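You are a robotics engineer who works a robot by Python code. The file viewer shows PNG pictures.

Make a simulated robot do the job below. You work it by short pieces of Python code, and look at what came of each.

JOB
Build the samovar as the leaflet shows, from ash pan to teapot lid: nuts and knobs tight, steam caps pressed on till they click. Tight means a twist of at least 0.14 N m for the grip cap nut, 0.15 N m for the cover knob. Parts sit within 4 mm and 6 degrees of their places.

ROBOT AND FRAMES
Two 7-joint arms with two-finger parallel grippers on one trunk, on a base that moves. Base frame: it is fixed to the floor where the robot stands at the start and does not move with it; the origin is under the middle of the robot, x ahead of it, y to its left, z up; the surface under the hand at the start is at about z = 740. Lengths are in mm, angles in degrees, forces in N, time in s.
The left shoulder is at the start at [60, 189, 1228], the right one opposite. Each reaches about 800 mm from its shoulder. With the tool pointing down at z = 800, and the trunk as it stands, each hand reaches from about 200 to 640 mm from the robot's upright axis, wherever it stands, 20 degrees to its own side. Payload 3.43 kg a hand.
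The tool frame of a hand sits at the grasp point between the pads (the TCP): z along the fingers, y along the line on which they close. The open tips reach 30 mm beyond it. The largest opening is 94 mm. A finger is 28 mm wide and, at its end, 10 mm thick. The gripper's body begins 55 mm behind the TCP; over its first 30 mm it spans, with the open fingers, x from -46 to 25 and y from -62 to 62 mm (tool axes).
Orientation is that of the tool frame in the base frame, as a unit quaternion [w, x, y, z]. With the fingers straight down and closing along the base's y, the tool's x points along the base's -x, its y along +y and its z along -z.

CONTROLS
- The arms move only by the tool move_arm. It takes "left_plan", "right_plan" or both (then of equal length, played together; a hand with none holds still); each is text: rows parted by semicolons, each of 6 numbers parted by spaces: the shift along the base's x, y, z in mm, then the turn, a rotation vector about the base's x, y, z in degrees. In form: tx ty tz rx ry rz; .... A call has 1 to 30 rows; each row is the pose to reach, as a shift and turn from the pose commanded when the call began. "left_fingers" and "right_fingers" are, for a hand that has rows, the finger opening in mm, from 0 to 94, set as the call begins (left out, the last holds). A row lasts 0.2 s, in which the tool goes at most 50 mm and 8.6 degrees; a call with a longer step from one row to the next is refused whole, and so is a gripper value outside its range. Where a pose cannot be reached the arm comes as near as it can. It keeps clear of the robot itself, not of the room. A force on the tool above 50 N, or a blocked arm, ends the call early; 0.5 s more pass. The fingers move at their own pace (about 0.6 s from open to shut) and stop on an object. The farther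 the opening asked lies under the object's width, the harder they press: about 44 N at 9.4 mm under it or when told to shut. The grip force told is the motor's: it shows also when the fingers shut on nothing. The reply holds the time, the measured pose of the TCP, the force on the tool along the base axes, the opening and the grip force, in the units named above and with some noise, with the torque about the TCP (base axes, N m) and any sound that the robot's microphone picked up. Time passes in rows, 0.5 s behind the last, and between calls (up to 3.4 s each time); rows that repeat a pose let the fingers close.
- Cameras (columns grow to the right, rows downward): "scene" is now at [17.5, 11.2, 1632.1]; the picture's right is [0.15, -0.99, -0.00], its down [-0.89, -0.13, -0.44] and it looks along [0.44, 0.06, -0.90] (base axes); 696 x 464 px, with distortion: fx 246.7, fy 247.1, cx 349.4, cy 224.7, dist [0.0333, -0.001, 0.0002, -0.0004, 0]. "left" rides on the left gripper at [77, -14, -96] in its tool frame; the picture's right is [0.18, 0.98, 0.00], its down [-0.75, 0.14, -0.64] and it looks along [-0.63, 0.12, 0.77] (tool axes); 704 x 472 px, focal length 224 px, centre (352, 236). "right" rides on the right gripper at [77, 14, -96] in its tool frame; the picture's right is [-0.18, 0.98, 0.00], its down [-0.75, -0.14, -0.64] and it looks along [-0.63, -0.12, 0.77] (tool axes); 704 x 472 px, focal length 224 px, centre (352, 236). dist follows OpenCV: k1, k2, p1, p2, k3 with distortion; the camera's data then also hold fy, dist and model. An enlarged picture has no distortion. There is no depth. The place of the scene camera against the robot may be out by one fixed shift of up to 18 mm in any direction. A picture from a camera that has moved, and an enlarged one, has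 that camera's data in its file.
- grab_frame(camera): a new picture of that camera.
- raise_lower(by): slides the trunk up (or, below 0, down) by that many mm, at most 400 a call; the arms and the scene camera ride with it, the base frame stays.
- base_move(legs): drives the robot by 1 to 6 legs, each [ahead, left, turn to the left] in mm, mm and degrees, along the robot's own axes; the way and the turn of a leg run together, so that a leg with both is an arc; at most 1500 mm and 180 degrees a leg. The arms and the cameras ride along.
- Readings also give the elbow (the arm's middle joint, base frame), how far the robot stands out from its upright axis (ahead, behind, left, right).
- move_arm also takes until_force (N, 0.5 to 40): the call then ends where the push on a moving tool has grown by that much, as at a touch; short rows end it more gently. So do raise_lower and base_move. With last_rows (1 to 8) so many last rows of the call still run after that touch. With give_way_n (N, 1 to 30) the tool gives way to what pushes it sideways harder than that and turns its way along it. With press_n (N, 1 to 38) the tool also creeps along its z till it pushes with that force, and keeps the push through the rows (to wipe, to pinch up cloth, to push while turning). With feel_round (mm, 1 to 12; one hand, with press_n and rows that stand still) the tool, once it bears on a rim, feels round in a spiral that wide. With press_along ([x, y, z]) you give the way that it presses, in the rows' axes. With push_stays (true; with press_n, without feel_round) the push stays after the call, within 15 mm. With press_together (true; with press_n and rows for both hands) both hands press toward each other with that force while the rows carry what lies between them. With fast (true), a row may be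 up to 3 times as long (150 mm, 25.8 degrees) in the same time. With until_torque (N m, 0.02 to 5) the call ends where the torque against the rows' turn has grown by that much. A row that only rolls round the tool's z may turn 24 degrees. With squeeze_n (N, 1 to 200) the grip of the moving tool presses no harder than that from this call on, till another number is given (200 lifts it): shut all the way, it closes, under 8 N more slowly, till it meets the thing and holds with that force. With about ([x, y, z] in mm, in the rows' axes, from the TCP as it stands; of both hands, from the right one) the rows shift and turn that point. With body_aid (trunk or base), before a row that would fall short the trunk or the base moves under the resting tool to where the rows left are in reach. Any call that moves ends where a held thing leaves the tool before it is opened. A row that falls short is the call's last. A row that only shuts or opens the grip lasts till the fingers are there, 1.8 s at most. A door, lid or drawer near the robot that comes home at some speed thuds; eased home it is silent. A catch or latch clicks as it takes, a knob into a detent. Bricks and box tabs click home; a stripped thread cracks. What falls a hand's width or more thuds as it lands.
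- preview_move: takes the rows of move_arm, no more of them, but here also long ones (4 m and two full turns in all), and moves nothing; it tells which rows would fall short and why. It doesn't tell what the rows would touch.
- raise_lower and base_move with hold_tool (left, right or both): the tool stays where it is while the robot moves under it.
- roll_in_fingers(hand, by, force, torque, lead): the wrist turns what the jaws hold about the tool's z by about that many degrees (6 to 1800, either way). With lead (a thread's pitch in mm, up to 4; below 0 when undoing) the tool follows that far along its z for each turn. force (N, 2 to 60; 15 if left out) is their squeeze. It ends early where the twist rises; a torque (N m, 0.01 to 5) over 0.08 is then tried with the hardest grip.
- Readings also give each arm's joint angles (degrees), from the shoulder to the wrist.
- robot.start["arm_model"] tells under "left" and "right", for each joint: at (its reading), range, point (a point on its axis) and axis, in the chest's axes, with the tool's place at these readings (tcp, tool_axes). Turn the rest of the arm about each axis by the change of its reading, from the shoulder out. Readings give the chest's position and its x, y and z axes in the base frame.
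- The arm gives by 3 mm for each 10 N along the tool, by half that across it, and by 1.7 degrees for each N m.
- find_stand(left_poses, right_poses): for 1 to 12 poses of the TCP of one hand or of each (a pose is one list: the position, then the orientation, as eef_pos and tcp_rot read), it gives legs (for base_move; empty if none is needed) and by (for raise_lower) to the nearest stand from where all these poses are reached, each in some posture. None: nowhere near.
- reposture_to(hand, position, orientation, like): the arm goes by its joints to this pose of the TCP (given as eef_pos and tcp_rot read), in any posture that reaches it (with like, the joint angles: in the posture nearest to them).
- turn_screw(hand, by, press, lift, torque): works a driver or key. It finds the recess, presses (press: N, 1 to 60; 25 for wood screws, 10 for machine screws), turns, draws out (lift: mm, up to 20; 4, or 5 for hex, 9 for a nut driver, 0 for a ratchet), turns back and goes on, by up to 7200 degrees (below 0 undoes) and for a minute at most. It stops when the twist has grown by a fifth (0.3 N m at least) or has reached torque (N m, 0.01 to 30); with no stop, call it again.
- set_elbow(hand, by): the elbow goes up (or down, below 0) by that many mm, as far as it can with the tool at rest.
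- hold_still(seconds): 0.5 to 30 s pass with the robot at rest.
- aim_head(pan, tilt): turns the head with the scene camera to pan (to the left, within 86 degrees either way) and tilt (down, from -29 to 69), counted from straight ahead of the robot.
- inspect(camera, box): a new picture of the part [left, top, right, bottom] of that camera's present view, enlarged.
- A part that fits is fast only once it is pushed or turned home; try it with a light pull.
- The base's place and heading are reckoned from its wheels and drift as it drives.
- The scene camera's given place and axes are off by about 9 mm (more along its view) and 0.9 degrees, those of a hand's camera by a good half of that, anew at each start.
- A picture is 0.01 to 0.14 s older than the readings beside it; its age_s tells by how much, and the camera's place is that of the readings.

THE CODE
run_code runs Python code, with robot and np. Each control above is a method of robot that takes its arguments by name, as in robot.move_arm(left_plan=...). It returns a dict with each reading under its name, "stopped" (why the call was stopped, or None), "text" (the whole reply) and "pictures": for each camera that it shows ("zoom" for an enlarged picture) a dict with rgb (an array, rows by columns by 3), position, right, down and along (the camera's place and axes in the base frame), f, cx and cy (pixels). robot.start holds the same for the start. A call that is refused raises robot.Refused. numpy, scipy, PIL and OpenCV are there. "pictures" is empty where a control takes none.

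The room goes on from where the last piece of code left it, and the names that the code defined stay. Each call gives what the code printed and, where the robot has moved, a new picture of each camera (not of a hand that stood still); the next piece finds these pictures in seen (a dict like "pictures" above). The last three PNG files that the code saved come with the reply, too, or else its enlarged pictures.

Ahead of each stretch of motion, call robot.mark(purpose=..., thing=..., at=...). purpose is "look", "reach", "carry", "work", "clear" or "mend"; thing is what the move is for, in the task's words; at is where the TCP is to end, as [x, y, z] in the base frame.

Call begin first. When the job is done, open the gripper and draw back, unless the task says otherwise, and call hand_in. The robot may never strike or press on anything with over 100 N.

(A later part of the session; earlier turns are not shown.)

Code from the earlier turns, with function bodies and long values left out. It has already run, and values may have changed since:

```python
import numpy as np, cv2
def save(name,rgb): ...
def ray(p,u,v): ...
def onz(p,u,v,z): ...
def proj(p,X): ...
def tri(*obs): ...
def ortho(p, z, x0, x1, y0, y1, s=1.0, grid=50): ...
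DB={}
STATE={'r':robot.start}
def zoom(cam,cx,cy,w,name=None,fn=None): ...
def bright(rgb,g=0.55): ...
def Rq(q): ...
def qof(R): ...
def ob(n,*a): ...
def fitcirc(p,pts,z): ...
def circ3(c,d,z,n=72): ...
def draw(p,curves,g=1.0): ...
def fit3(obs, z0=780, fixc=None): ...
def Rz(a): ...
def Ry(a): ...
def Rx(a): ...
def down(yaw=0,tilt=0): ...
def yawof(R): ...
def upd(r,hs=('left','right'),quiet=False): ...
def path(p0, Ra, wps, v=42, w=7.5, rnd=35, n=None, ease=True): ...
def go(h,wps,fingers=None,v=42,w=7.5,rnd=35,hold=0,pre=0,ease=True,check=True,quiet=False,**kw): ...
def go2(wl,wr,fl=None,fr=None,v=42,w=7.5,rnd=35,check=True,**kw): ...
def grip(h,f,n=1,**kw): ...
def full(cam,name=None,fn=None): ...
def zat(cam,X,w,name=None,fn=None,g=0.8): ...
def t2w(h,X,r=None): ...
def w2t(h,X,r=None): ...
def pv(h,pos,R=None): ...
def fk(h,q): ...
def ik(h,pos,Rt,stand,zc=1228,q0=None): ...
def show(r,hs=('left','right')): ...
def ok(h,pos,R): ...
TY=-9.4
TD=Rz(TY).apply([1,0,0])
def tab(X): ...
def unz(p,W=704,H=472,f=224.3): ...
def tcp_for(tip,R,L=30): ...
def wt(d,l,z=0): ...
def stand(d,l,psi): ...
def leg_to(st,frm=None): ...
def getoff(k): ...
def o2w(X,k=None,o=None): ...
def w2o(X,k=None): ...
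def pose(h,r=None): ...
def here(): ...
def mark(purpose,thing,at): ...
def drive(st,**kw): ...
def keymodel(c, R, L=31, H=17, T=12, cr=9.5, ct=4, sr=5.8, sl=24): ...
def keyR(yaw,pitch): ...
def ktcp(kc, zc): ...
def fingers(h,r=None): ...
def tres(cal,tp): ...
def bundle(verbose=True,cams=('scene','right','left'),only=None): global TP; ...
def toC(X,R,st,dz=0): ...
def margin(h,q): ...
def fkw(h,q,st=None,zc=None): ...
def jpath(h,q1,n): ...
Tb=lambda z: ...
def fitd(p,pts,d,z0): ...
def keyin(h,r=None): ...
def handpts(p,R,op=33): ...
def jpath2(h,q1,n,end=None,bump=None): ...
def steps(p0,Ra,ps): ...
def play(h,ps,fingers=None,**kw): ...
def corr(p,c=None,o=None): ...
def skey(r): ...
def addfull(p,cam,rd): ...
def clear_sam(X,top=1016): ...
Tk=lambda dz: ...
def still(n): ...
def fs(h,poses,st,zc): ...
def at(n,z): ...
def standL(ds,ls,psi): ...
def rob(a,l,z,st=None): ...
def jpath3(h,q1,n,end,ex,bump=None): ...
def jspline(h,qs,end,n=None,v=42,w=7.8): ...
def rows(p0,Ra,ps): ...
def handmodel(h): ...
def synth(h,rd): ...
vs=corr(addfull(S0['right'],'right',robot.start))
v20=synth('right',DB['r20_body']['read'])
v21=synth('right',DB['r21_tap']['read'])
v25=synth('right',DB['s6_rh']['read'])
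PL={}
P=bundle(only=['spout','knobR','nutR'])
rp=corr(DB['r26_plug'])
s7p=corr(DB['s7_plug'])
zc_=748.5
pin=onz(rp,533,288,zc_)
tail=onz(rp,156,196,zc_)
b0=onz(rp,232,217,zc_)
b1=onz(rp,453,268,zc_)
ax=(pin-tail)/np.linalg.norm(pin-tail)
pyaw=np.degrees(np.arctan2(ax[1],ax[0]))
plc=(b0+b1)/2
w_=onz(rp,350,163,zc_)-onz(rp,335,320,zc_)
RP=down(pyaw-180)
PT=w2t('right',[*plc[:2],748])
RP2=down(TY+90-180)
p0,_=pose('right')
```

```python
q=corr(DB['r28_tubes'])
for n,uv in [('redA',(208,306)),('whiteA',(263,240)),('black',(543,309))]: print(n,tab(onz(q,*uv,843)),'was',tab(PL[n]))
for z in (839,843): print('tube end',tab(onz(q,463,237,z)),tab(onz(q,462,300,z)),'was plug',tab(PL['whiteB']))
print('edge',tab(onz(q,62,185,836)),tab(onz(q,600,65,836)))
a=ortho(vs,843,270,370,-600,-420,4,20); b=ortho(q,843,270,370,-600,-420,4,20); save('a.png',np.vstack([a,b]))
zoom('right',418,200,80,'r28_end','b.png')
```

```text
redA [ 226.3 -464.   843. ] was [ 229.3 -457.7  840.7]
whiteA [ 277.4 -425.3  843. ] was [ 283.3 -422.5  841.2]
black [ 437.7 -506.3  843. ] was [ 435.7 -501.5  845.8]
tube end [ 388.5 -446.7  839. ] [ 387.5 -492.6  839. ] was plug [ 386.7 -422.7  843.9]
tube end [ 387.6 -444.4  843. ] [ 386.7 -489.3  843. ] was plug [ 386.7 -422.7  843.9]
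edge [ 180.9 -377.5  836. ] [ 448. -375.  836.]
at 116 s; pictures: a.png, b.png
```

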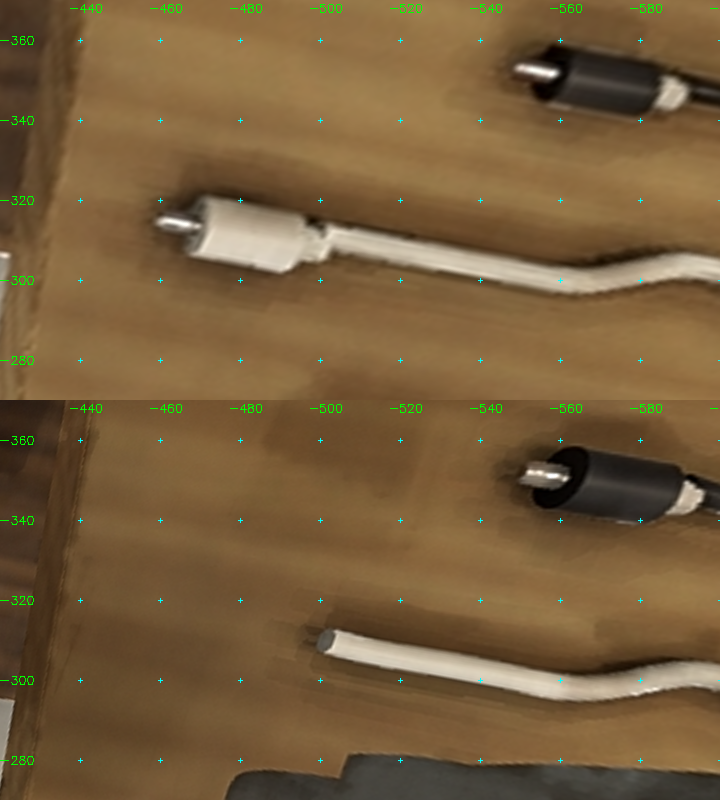

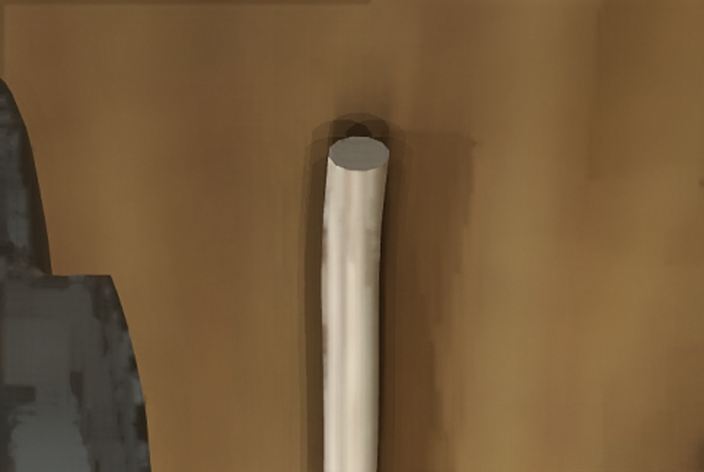

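```python
PT=np.array([2.4,0,25.]); Tp=lambda z: wt(387.5,-422.0,z)-RP2.apply(PT)
mark('mend','white plug from the next bench',Tp(845))
r=go('right',[(Tp(880),RP2),(Tp(856),RP2)],v=30)
print('plug',tab(t2w('right',PT)))
r=go('right',[(Tp(838),RP2)],v=3,until_force=2.5,ease=False)
print('plug',tab(t2w('right',PT)))
zoom('right',352,210,220,'r29_plug','a.png')
```

```text
t 117.2 stopped: None | robot [55.2, -70.5, 15.3] chest z 1216.5
right [ 314.9 -482.5  880.8] yaw -99.2 z [-0.003  0.003 -1.   ] F [-0.1, 0.3, -0.4] T [0.0, -0.02, 0.03] open 12.2 grip 44.0 q [76.0, 34.6, 39.7, 105.1, -3.0, 0.7, 42.3]
   right joints allow a turn about the tool's z of: [290.0, -360.0]
plug [ 389.4 -422.1  855.8]
t 118.8 stopped: stopped in row 5 (right hand): the force on the tool changed by as much as was asked; the commanded pose now lies on the row's line, as far along as the tool got | robot [55.2, -70.5, 15.3] chest z 1216.4
right [ 312.9 -482.3  872.3] yaw -99.2 z [ 0.001 -0.004 -1.   ] F [0.2, 0.1, 0.9] T [-0.01, 0.0, 0.0] open 12.2 grip 44.1 q [76.6, 33.3, 44.8, 101.1, -2.8, 0.5, 41.6]
   right joints allow a turn about the tool's z of: [290.0, -360.0]
plug [ 387.5 -422.5  847.3]
at 119 s; pictures: scene, right, a.png
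```

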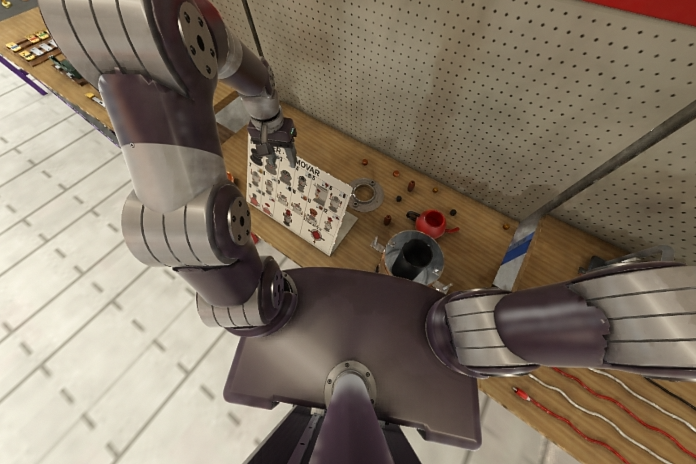

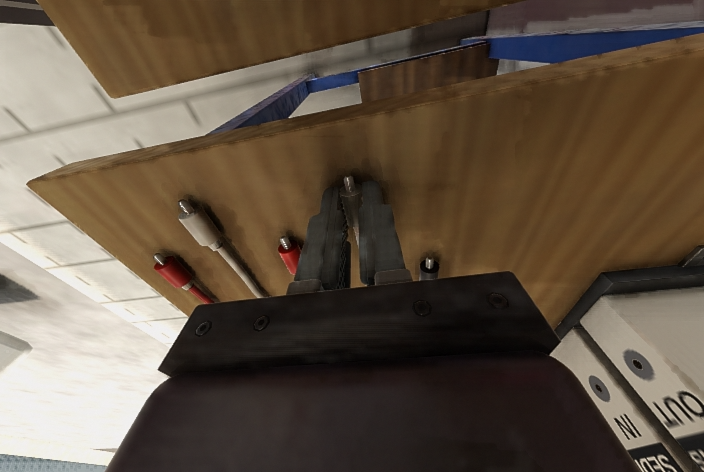

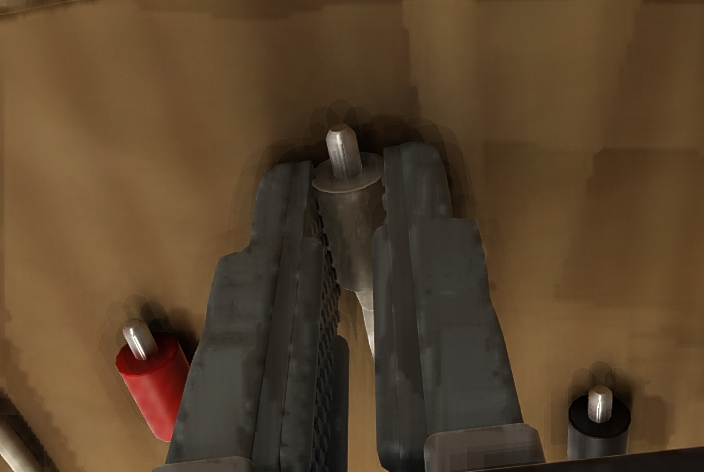

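```python
p0,Rr=pose('right')
r=go('right',[(p0+[0,0,15],Rr),(p0+[0,0,65],Rr)],fingers=21,pre=2,v=25)
q=corr(zoom('right',352,190,420,'r30_tubes','a.png'))
a=ortho(vs,847,220,370,-600,-420,3,20); b=ortho(q,847,220,370,-600,-420,3,20); save('b.png',np.hstack([a,b]))
```

```text
t 121.4 stopped: None | robot [55.2, -70.5, 15.3] chest z 1217.3
right [ 311.2 -483.1  936.2] yaw -99.2 z [ 0.001 -0.004 -1.   ] F [0.9, -0.1, -0.2] T [-0.04, 0.0, 0.0] open 20.6 grip 0.1 q [76.8, 19.2, 45.6, 106.1, -0.3, 8.8, 38.9]
   right joints allow a turn about the tool's z of: [130.0, -210.0]
at 121 s; pictures: scene, right, a.png, b.png
```

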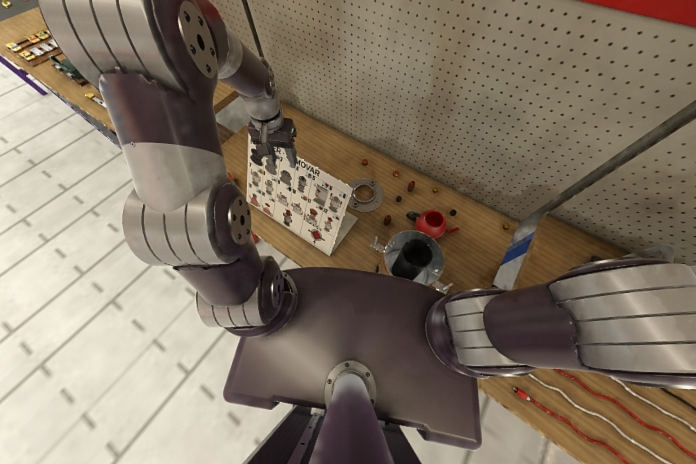

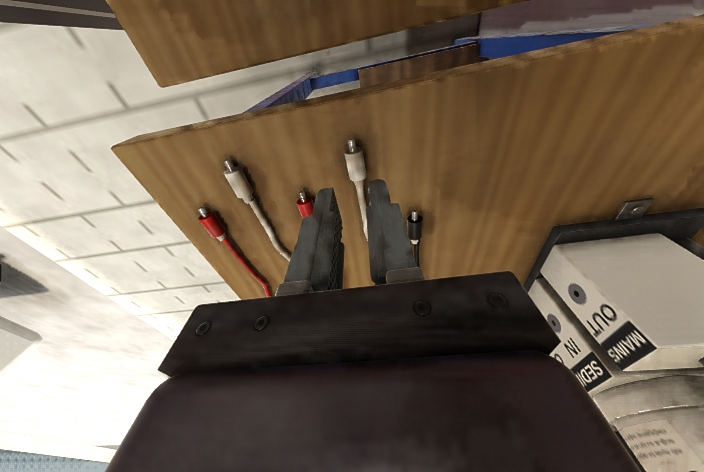

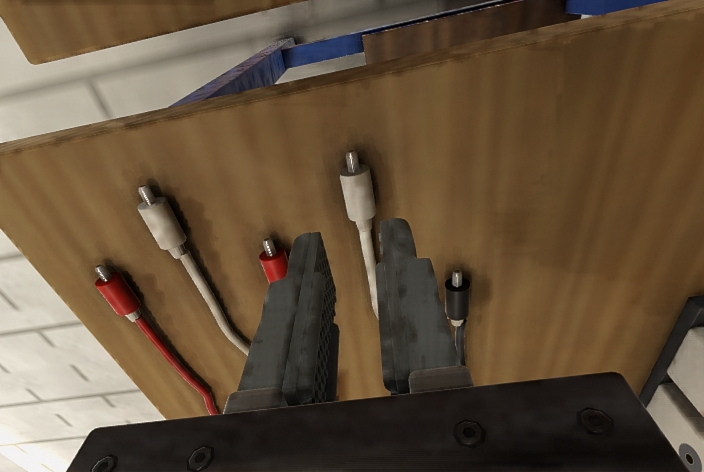

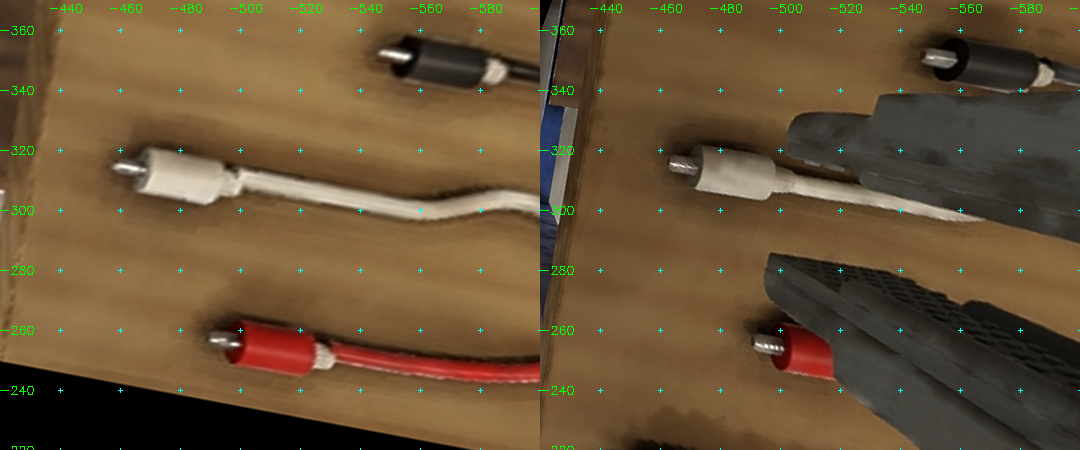

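```python
RN=down(TY,4); Tn=lambda n,z: tcp_for([P[n][0],P[n][1],z],RN)
mark('reach','grip cap nut',Tn('nutR',744))
r=go('right',[(wt(560,-315,925),down(-45,1)),(Tn('nutR',800)-22*TD,RN),(Tn('nutR',775)-6*TD,RN)],fingers=36,rnd=60)
zoom('right',352,190,150,'r31_nut','a.png')
zat('scene',t2w('right',[0,0,-40]),80,None,'b.png')
```

```text
t 125.3 stopped: None | robot [55.2, -70.5, 15.3] chest z 1217.7
right [ 684.1 -427.1  807.3] yaw -9.4 z [ 0.065 -0.009 -0.998] F [0.5, 0.9, 0.1] T [-0.03, -0.04, 0.01] open 35.4 grip 0.1 q [37.3, 87.5, 10.1, 34.4, 1.3, 44.2, -12.8]
   right joints allow a turn about the tool's z of: [180.0, -160.0]
at 125 s; pictures: scene, right, a.png, b.png
```

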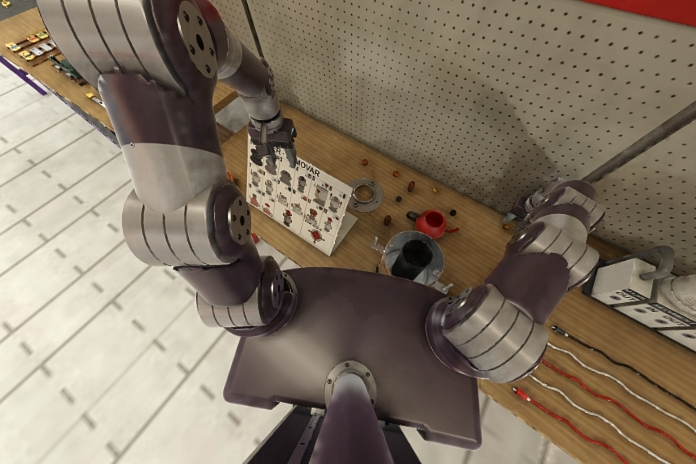

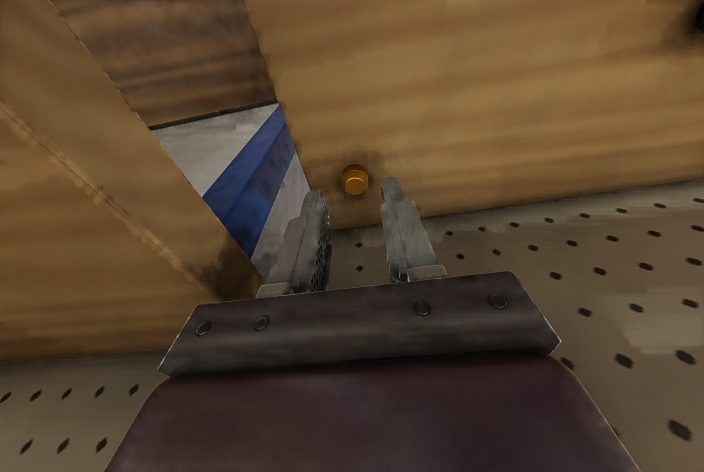

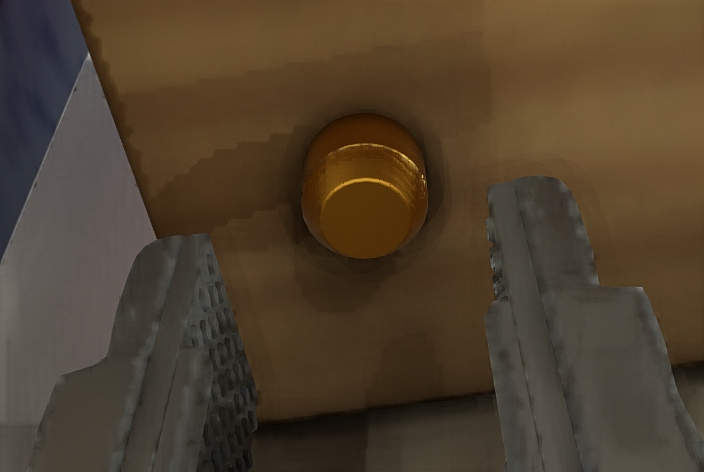

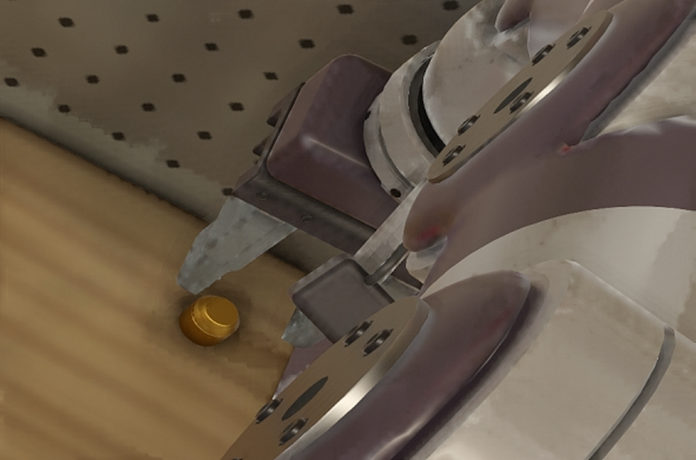

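```python
q=corr(DB['r31_nut']); f=corr(full('right'))
for z in (753,755,757): print(z,'top',fitcirc(q,[(320,219),(411,219),(365,180),(365,258)],z),'shoulder',fitcirc(q,[(302,200),(428,200),(365,144),(325,158),(405,158)],z-5))
print('base',fitcirc(q,[(365,113),(320,132),(410,132),(305,165),(425,165)],740))
print('wall',tab(onz(q,300,421,740)),tab(onz(q,690,365,740)),'nb edge',tab(onz(f,2,106,840)),tab(onz(f,200,272,840)), 'tcp',tab(pose('right')[0]))
```

```text
753 top (array([ 689.7, -427.7]), np.float64(14.2), np.float64(0.08)) shoulder (array([ 689.6, -427.7]), np.float64(20.2), np.float64(0.12))
755 top (array([ 688.6, -427.4]), np.float64(14.0), np.float64(0.08)) shoulder (array([ 688.5, -427.3]), np.float64(19.9), np.float64(0.12))
757 top (array([ 687.4, -427. ]), np.float64(13.8), np.float64(0.07)) shoulder (array([ 687.4, -427. ]), np.float64(19.7), np.float64(0.11))
base (array([ 688.3, -427.1]), np.float64(19.8), np.float64(0.07))
wall [ 801.3 -331.7  740. ] [ 801.5 -254.7  740. ] nb edge [ 662.2 -376.6  840. ] [ 726.  -372.3  840. ] tcp [ 744.7 -309.7  807.3]
at 125 s; pictures: none, as the robot has not moved
```

```python
nut=np.array([688.5,-427.3,740.])
r=go('right',[(tcp_for([*nut[:2],744],RN),RN)],v=16)
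print('nut in tool',w2t('right',nut).round(1))
r=grip('right',0)
zoom('right',352,200,120,'r32_nut','a.png')
```

```text
t 126.6 stopped: None | robot [55.2, -70.5, 15.3] chest z 1217.6
right [ 686.1 -426.3  772.6] yaw -9.4 z [ 0.071 -0.012 -0.997] F [-0.6, -1.0, -0.2] T [-0.01, -0.02, 0.02] open 35.4 grip 0.0 q [37.1, 99.1, 3.9, 26.0, 1.2, 46.7, -12.4]
   right joints allow a turn about the tool's z of: [180.0, -160.0]
nut in tool [-0.1 -0.6 32.7]
t 127.1 stopped: None | robot [55.2, -70.5, 15.3] chest z 1217.7
right [ 686.2 -426.3  772.5] yaw -9.4 z [ 0.071 -0.01  -0.997] F [-0.7, 0.3, 1.1] T [0.04, -0.01, -0.02] open 18.1 grip 43.9 q [37.1, 99.6, 3.6, 25.7, 1.3, 47.1, -12.4]
   right_mean force: [-0.1, 0.1, 0.49] | right joints allow a turn about the tool's z of: [180.0, -160.0]
at 127 s; pictures: scene, right, a.png
```

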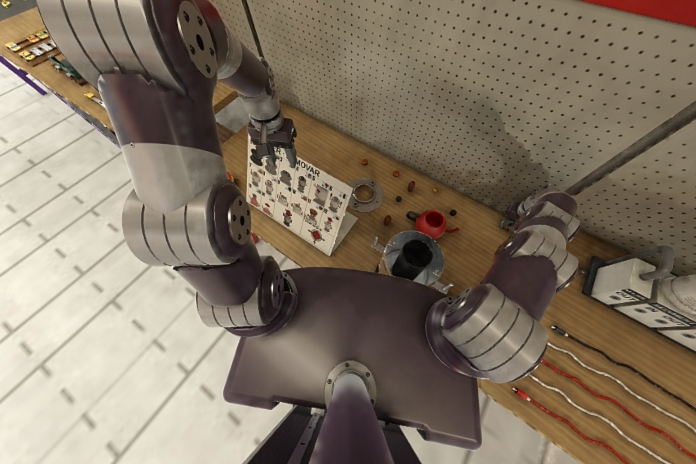

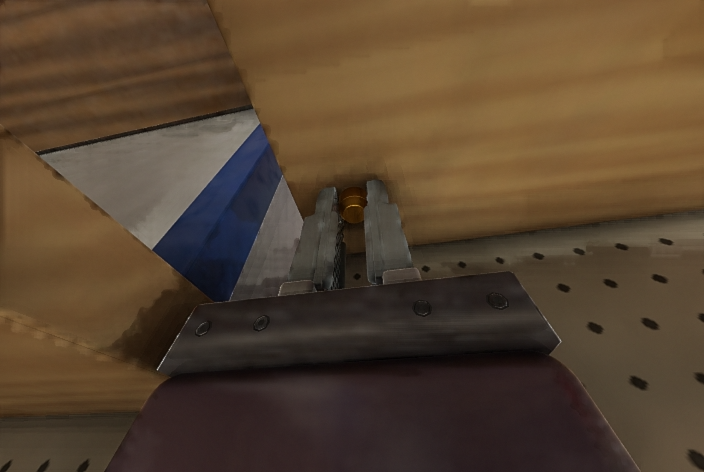

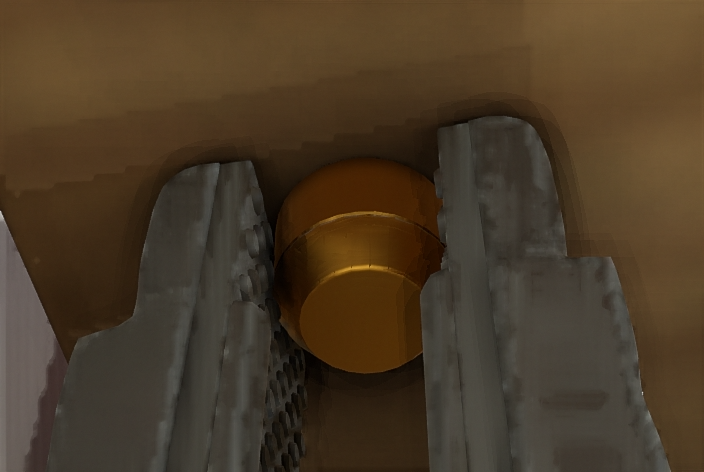

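```python
q=corr(DB['r32_nut']); c=onz(q,370,318,755); NT={'right':w2t('right',[c[0],c[1],740])}; NR={'right':pose('right')[1].inv()}; print('nut bottom in tool',NT['right'].round(1))
B_=standL(250,205,-60); hd=here()[2]; pr,Rr=pose('right')
mark('carry','grip cap nut',rob(380,-150,1095,B_))
r=go2([(rob(298,350,1110),down(hd+34))],[(pr-8*TD+[0,0,50],RN),(wt(640,-250,960),down(TY+8,2)),(rob(380,-150,1095),down(hd))],rnd=70)
assert r['right_opening']>15
r=drive(B_)
print(tab(pose('right')[0]),tab(pose('left')[0]),tab(np.array([*here()[:2],0])))
```

```text
nut bottom in tool [-0.   0.4 32.6]
t 131.3 stopped: None | robot [55.2, -70.5, 15.3] chest z 1217.3
left [ 250.6  349.7 1109.4] yaw 49.6 z [ 0.006 -0.004 -1.   ] F [0.8, -0.1, 0.6] T [0.0, -0.02, 0.04] open 45.7 grip 0.0 q [33.8, 1.9, 18.8, 122.5, 0.5, 36.7, -0.6]
right [ 467.6 -105.6 1092.3] yaw 16.1 z [ 0.003 -0.008 -1.   ] F [-0.5, 0.4, 0.3] T [0.02, 0.02, 0.05] open 18.1 grip 44.0 q [-6.7, 2.3, 32.2, 106.7, -0.5, 38.8, 7.1]
   left joints allow a turn about the tool's z of: [170.0, -170.0] | right joints allow a turn about the tool's z of: [160.0, -180.0]
leg [-84.5, 225.0, -85.3]
t 135.2 stopped: None | robot [83.1, 145.5, -72.0] chest z 1217.6
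left [ 507.7  -22.7 1110.2] yaw -38.1 z [-0.003 -0.003 -1.   ] F [0.0, -0.2, 0.6] T [-0.01, 0.03, -0.02] open 45.7 grip 0.1 q [33.8, 2.0, 18.8, 122.5, 0.5, 36.7, -0.6]
right [  59.5 -259.5 1092.9] yaw -71.6 z [-0.007 -0.003 -1.   ] F [0.5, 0.6, -0.1] T [-0.01, -0.03, 0.03] open 18.1 grip 44.1 q [-6.7, 2.2, 32.2, 106.9, -0.5, 38.8, 7.2]
   cut short: leg 1
here [ 85.  147.8 -71.4]
[ 101.1 -246.3 1092.9] [ 504.6   60.6 1110.2] [ 59.7 159.7   0. ]
at 135 s; pictures: scene, right, left
```

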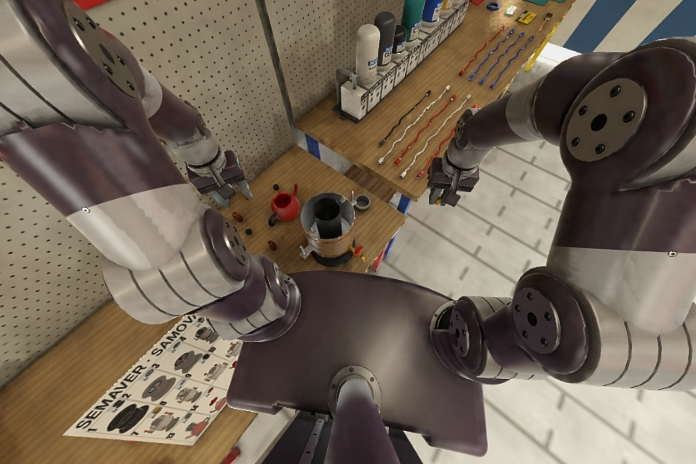

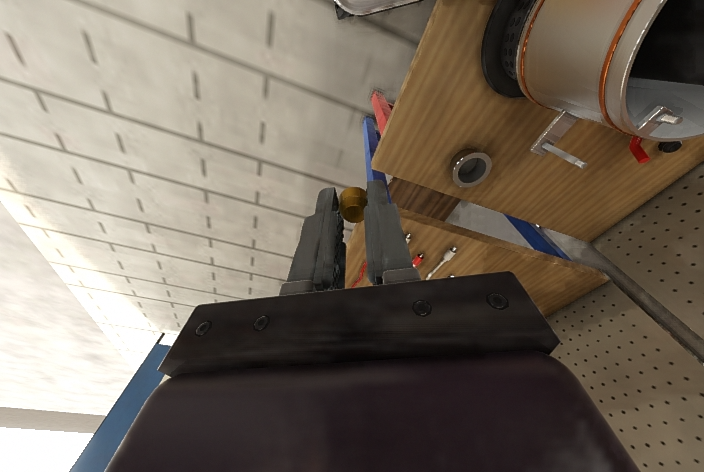

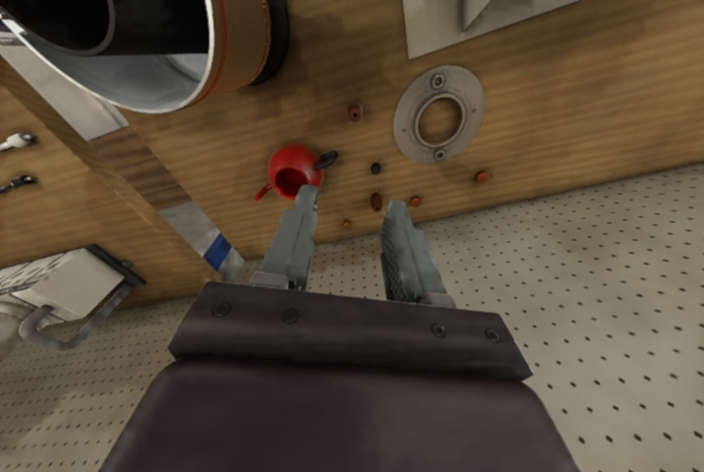

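```python
print(STATE['r']['text'])
zoom('left',410,150,200,'l33_far','a.png')
zoom('scene',320,228,120,'s8_body','b.png')
zoom('right',540,130,260,'r33_body','c.png')
```

```text
clock: 135.2
left_eef_pos: [504.1, -29.2, 1110.2]
left_tcp_rot: [-0.001, 0.331, 0.943, -0.002]
left_contact_force: [0.0, -0.2, 0.6]
left_wrist_torque: [-0.01, 0.03, -0.02]
left_opening: 45.7
left_gripper_force: 0.1
left_joint angles: [33.8, 2.0, 18.8, 122.5, 0.5, 36.7, -0.6]
left_elbow: [353.4, 88.9, 1514.2]
right_eef_pos: [53.6, -261.6, 1092.9]
right_tcp_rot: [-0.002, 0.589, 0.808, -0.003]
right_contact_force: [0.5, 0.6, -0.1]
right_wrist_torque: [-0.01, -0.03, 0.03]
right_opening: 18.1
right_gripper_force: 44.1
right_joint angles: [-6.7, 2.2, 32.2, 106.9, -0.5, 38.8, 7.2]
right_elbow: [-27.4, -81.8, 1485.6]
trunk travel left (down, up): [-789.0, 201.0]
robot x, y, heading: [83.1, 145.5, -72.0]
stands out: [426.0, 265.0, 401.0, 260.0]
chest position: [85.0, 147.4, 1217.6]
chest axes: [[0.3058, -0.9521, -0.0006], [0.9521, 0.3058, -0.0012], [0.0013, -0.0002, 1.0]]
head pan, tilt: [8.4, 63.8]
cut short: leg 1
at 135 s; pictures: a.png, b.png, c.png
```

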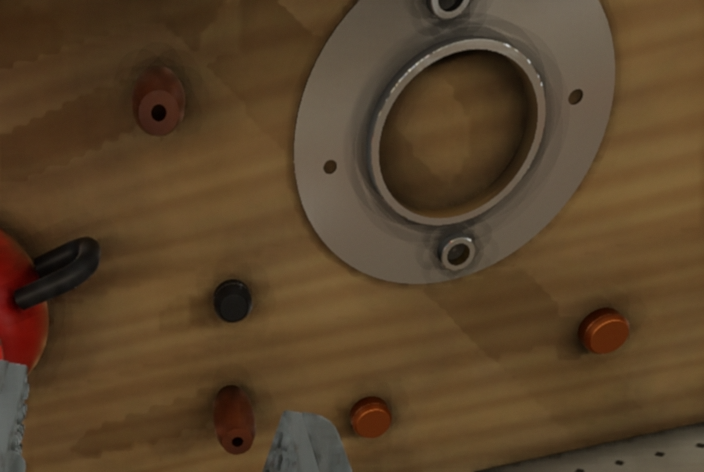

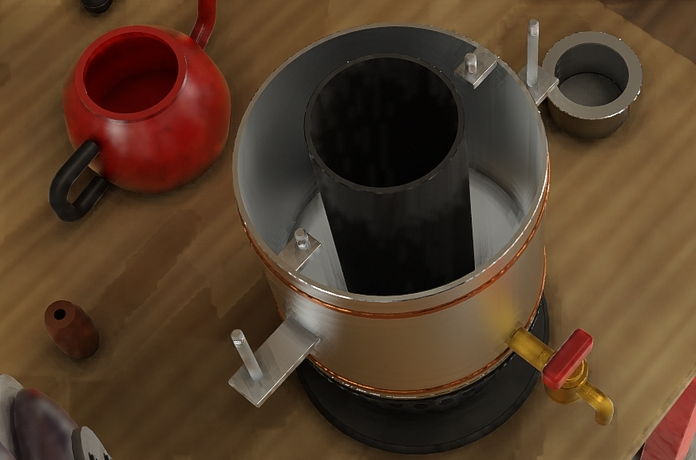

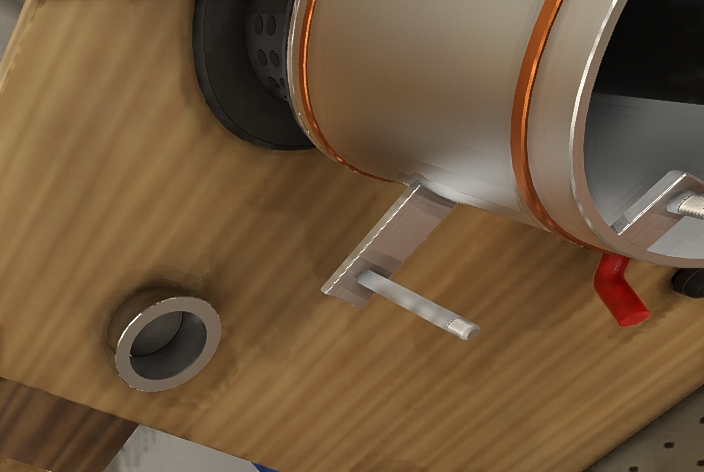

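```python
for n,uv in [('gripN',(158.5,113)),('knobL',(232,308)),('gripF',(237.5,441)),('capR',(371,424)),('capL',(607,337)),('holeR',(330,166.5)),('holeL',(576,96.5)),('nozF',(458,254))]: ob(n,'l33_far',uv)
for n,uv in [('gripN',(60,314)),('pinL2',(236,333)),('pinR2',(533,23)),('studL2',(300,232)),('studR2',(472,56))]: ob(n,'s8_body',uv)
ob('pinR2','r33_body',(473,332)); ob('spout','r33_body',(634,318))
ob('studL2','s5_body',(212,66),'l25_body',(586,383)); ob('studR2','s5_body',(521,102),'l25_body',(158,319)); ob('pinR2','l25_body',(69,246))
P=bundle(only=['pinL2','pinR2','studL2','studR2','gripN','gripF','tap2','knobL','knobR','nutL'])
print('here',np.round(here(),1),tab(np.array([*here()[:2],0])))
print('leaflet foot',onz(corr(full('left')),409,59,743).round(1))
pinL=P['pinL2']; pinR=P['pinR2']; print('mid',((pinL+pinR)/2).round(1),((P['studL2']+P['studR2'])/2).round(1))
```

```text
scene [-3.9   3.83  3.34 -0.6  -0.13 -0.12]
right [-0.41 -0.83  1.21 -0.13 -0.39 -0.15]
left [-1.3  -4.71 -5.38  0.14  0.42 -0.11]
tool pts [ 24.1 -64.5  39.5  21.7  13.1  29.8   0.9] res 0.46
{(187.8, 477.0, -9.0): [1.86, -1.75, 0.54], (-188.4, -54.5, -10.5): [5.44, -4.24, 1.0], (-214.3, -46.4, -10.6): [5.8, -4.53, 0.91], (55.2, -70.4, 15.3): [4.16, 2.2, 0.55], (83.1, 145.5, -72.0): [2.86, 2.46, 2.28]}
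{'gripF': [698.6, -38.8, 796.9], 'gripN': [514.2, -5.9, 795.3], 'knobL': [633.4, -12.1, 761.6], 'knobR': [661.1, -228.1, 761.9], 'nutL': [738.3, -134.6, 756.5], 'pinL2': [345.0, -7.4, 963.0], 'pinR2': [306.5, -236.5, 964.3], 'studL2': [338.3, -58.6, 995.4], 'studR2': [315.2, -185.3, 994.3], 'tap2': [209.0, -103.1, 870.1]}
rms 0.74 [(('nozF', 'l1_cover'), [1.9, 3.6]), (('pinL2', 's8_body'), [3.3, 3.0]), (('studL2', 's5_body'), [-0.2, -3.1])]
here [ 86.  148.  -69.7] [ 60.6 160.    0. ]
leaflet foot [488.4 104.7 743. ]
mid [ 325.7 -122.   963.6] [ 326.7 -122.   994.9]
at 135 s; pictures: none, as the robot has not moved
```

```python
mark('reach','wooden grip',at('gripN',792))
r=upd(robot.raise_lower(by=-95))
RGp=down(TY-50)
print([pv('left',at('pinL2',z),down(TY-90)) for z in (950,1000,1050)],[pv('left',at('pinR2',z),down(TY-90)) for z in (950,1075)])
r=go('left',[(at('gripN',900),RGp),(at('gripN',845),RGp)],fingers=44)
zat('left',at('gripN',790),110,'l34_grip','a.png')
```

```text
t 136.9 stopped: None | robot [83.0, 145.4, -71.9] chest z 1122.7
left [ 512.9  -10.8 1014.9] yaw -36.3 z [-0.006 -0.005 -1.   ] F [-1.0, 0.2, -0.1] T [-0.01, -0.02, -0.02] open 45.7 grip 0.1 q [33.7, 1.9, 18.8, 122.4, 0.5, 36.8, -0.5]
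right [  73.8 -259.5  999.3] yaw -69.9 z [-0.007 -0.003 -1.   ] F [-0.2, 0.8, -0.8] T [-0.02, 0.01, 0.0] open 18.1 grip 44.2 q [-6.8, 2.1, 32.3, 106.7, -0.6, 38.8, 7.3]
['every row is in reach', 'every row is in reach', 'every row is in reach'] ['every row is in reach', 'every row is in reach']
t 138.5 stopped: None | robot [83.0, 145.4, -71.9] chest z 1122.6
left [513.3  -6.2 845. ] yaw -59.3 z [-0.001  0.003 -1.   ] F [-0.3, -0.2, 0.4] T [0.0, 0.05, 0.03] open 43.8 grip 0.0 q [34.5, 24.6, 35.4, 114.4, -1.0, 5.7, -23.1]
   left joints allow a turn about the tool's z of: [310.0, -360.0]
at 139 s; pictures: scene, right, left, a.png
```

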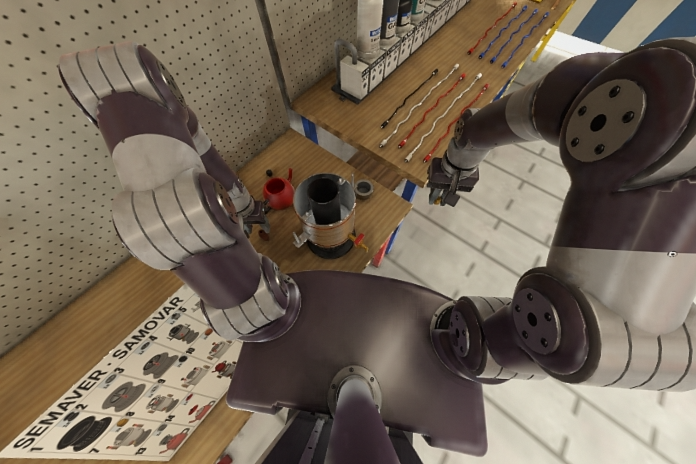

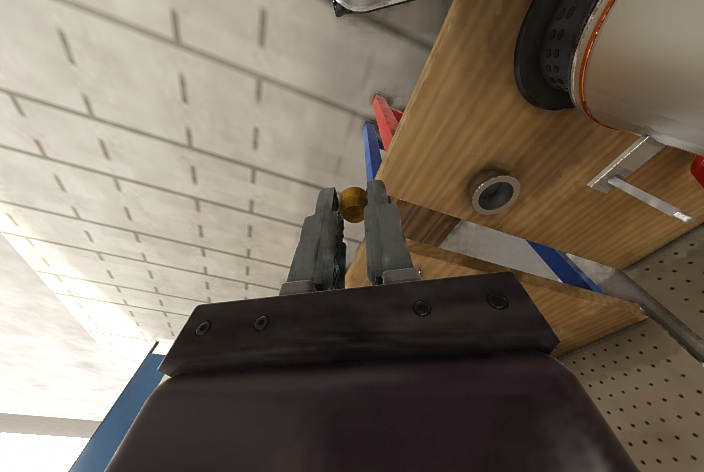

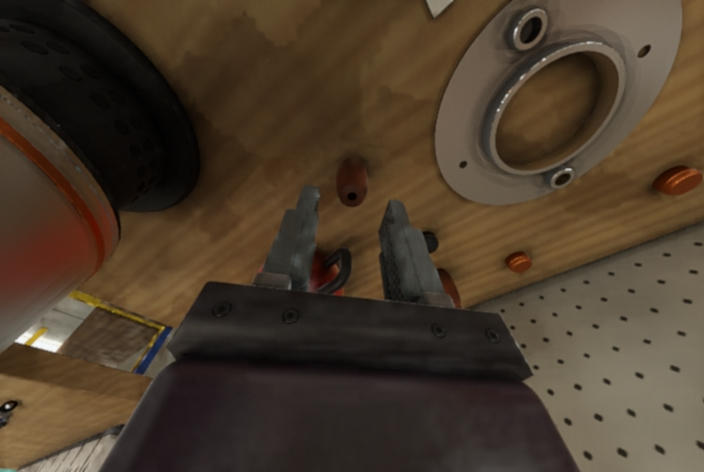

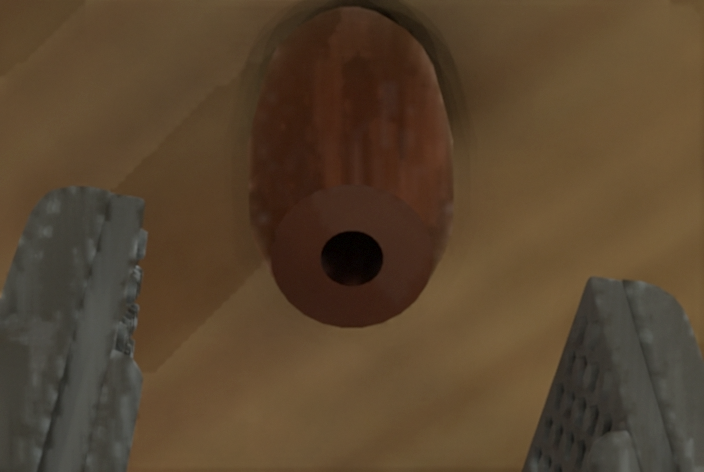

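```python
q=corr(DB['l34_grip']); c=onz(q,352,258,795); print(c.round(1),fitcirc(q,[(321,258),(383,258),(352,231),(352,286)],795),fitcirc(q,[(271,256),(434,256),(353,184),(353,327)],795),'base near edge',onz(q,352,7,740).round(1))
r=go('left',[([c[0],c[1],792],RGp)],v=24)
r=grip('left',0)
q=corr(zoom('left',352,205,130,'l35_grip','a.png'))
```

```text
[514.2  -6.4 795. ] (array([514.3,  -6.5]), np.float64(7.3), np.float64(0.01)) (array([514.3,  -6.4]), np.float64(19.0), np.float64(0.03)) base near edge [5.083e+02 6.000e-01 7.400e+02]
t 139.8 stopped: None | robot [83.0, 145.4, -71.9] chest z 1119.0
left [515.   -6.  792.7] yaw -59.4 z [ 0.004 -0.002 -1.   ] F [-0.6, 0.2, 0.2] T [0.0, 0.0, -0.01] open 43.8 grip 0.0 q [34.6, 31.6, 41.3, 106.7, 0.1, 0.2, -24.3]
   left joints allow a turn about the tool's z of: [310.0, -360.0]
t 140.5 stopped: None | robot [83.0, 145.4, -71.9] chest z 1119.0
left [515.1  -5.9 792.6] yaw -59.4 z [-0.001 -0.002 -1.   ] F [0.5, 0.3, -0.6] T [-0.01, -0.01, 0.01] open 24.4 grip 43.6 q [34.6, 31.6, 41.2, 106.7, 0.2, 0.4, -24.4]
   left_mean force: [-0.03, -0.25, -0.27] | left joints allow a turn about the tool's z of: [310.0, -360.0]
at 141 s; pictures: scene, left, a.png
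```

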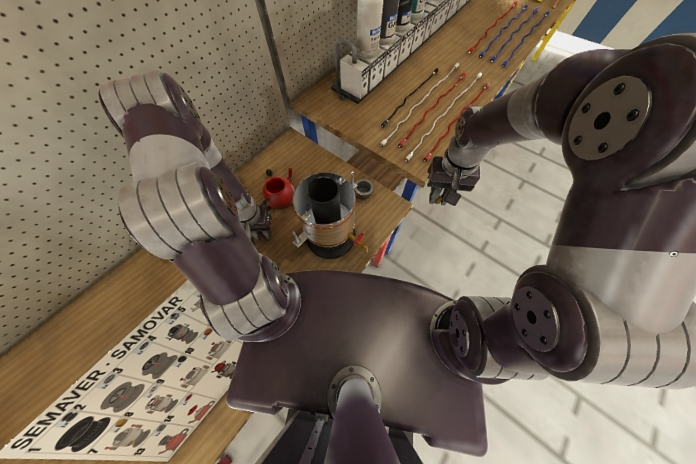

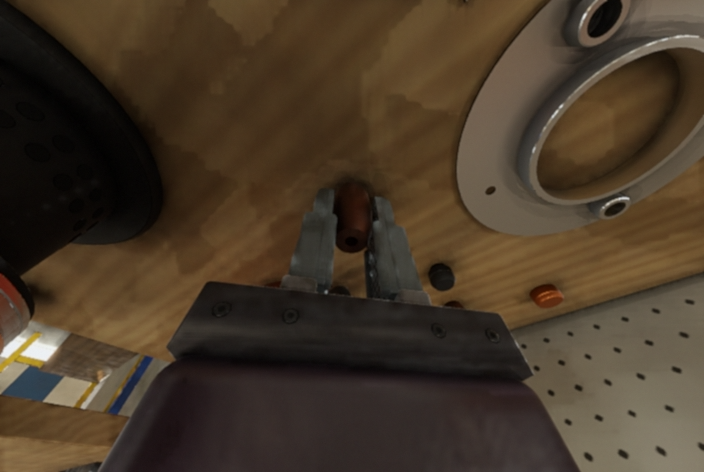

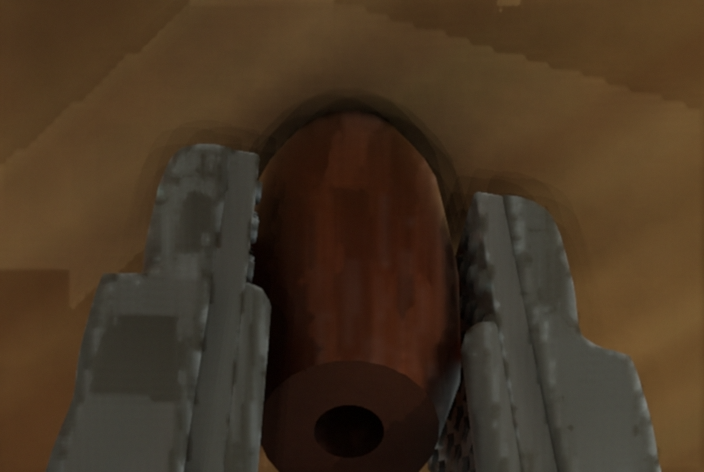

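```python
q=corr(DB['l35_grip']); c=onz(q,349,431,795); GT=w2t('left',[c[0],c[1],740]); print(w2t('left',c).round(1),GT.round(1))
RPn=down(TY-90); Tg=lambda pin,z: np.array([pin[0],pin[1],z])-RPn.apply(GT)
mark('carry','wooden grip',Tg(pinL,900))
p0,_=pose('left')
r=go('left',[(p0+[0,0,120],down(TY-55)),(Tg(pinL,985)+70*TD,down(TY-78)),(Tg(pinL,977),RPn)],rnd=70)
print('grip bottom',t2w('left',GT).round(1))
q=corr(zat('left',pinL,130,'l36_pin')); b=t2w('left',GT); save('a.png',draw(q,[circ3(b,19,b[2],40),circ3(pinL,6,pinL[2],16)],0.8))
zat('scene',pinL,50,'s9_pin','b.png')
```

```text
[ 0.3 -0.1 -2.4] [ 0.3 -0.  52.6]
t 143.0 stopped: None | robot [83.0, 145.4, -71.9] chest z 1121.7
left [ 345.3   -6.5 1028.7] yaw -99.5 z [ 0.004 -0.005 -1.   ] F [0.7, 1.1, -0.5] T [-0.04, 0.0, -0.01] open 24.4 grip 44.1 q [0.5, -17.4, 17.0, 144.1, -0.1, 35.9, -30.0]
   left joints allow a turn about the tool's z of: [140.0, -200.0]
grip bottom [345.6  -6.4 976.1]
at 143 s; pictures: scene, left, a.png, b.png
```

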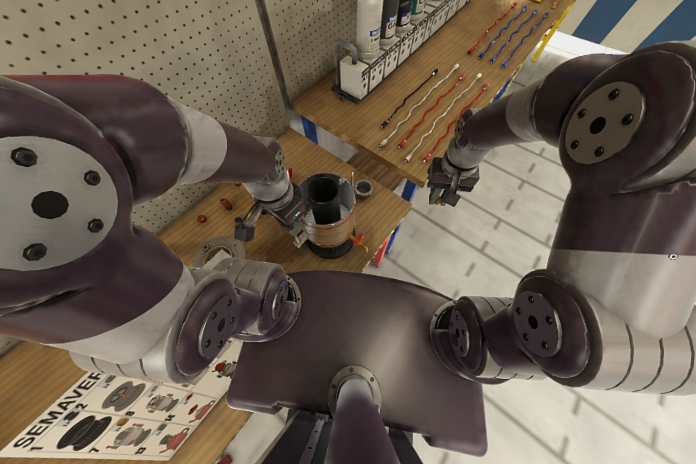

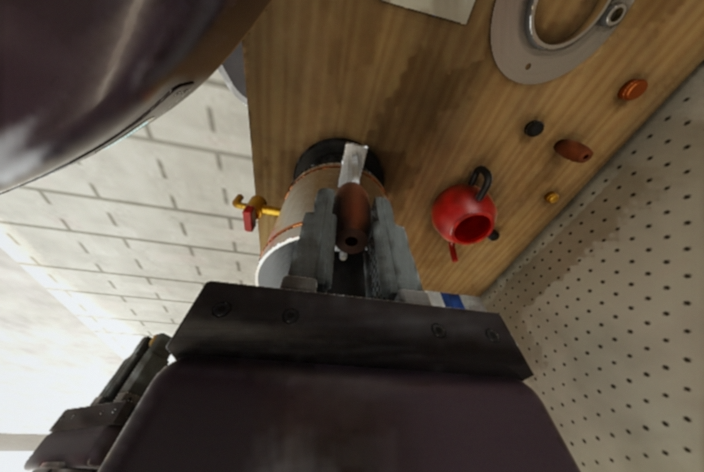

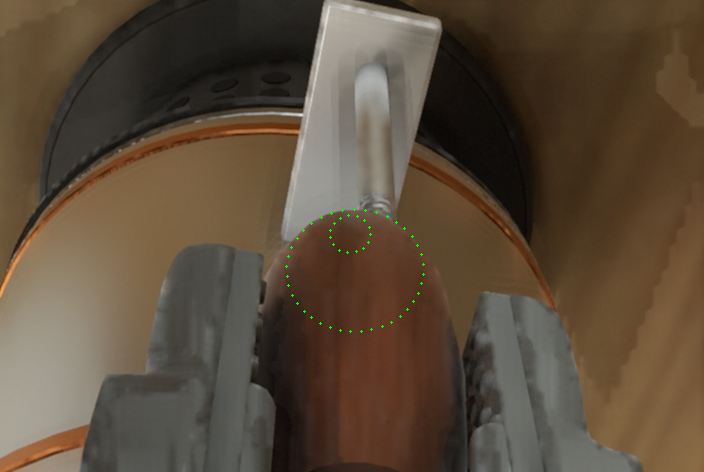

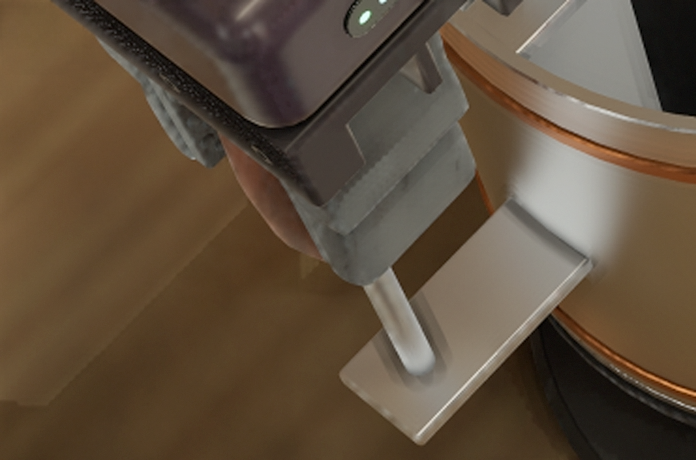

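```python
q=corr(DB['l36_pin']); s9=corr(DB['s9_pin'])
print('foot',tri((q,372,78),(s9,420,362)),[onz(q,372,78,z).round(1) for z in (899,902)],[onz(s9,420,362,z).round(1) for z in (899,902)])
print('shaft',[onz(q,376.5,208,z).round(1) for z in (950,953,956)])
# vertical line through both picture points
def vline(q,a,b):
    o,d1=ray(q,*a); _,d2=ray(q,*b); n=np.cross(d1,d2); return n/np.linalg.norm(n)
print('plane normal',vline(q,(372,78),(376.5,208)).round(3))
print('bracket corners',[onz(q,*uv,901).round(1) for uv in [(324,3),(441,22)]])
```

```text
foot (array([349.24593337, -11.77783843, 886.71376203]), [1.1, 1.1]) [array([349.3,  -8.3, 899. ]), array([349.2,  -7.1, 902. ])] [array([344. ,  -7.8, 899. ]), array([342.8,  -7. , 902. ])]
shaft [array([349.2,  -9.6, 950. ]), array([349.1,  -8.1, 953. ]), array([349. ,  -6.6, 956. ])]
plane normal [-0.998 -0.068 -0.003]
bracket corners [array([340.1,   5.9, 901. ]), array([361.4,   3. , 901. ])]
at 143 s; pictures: none, as the robot has not moved
```

```python
pinLh=np.array([349.2,-7.3,963])
r=go('left',[(Tg(pinLh,968),RPn)],v=6)
q=corr(zat('left',pinLh-[0,0,30],130,'l37_pin')); b=t2w('left',GT); print('grip bottom',b.round(1))
save('a.png',draw(q,[circ3(b,19,b[2],40),circ3(b,6,901,16),circ3(b,6,940,16)],0.8))
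```

```text
t 143.9 stopped: None | robot [83.0, 145.4, -71.9] chest z 1121.7
left [ 348.8   -8.1 1022. ] yaw -99.5 z [-0.    -0.003 -1.   ] F [0.1, -0.2, 0.9] T [0.02, 0.0, -0.01] open 24.4 grip 43.9 q [1.5, -16.0, 18.2, 143.7, 0.1, 34.0, -31.2]
   left joints allow a turn about the tool's z of: [140.0, -200.0]
grip bottom [348.8  -7.9 969.4]
at 144 s; pictures: scene, left, a.png
```

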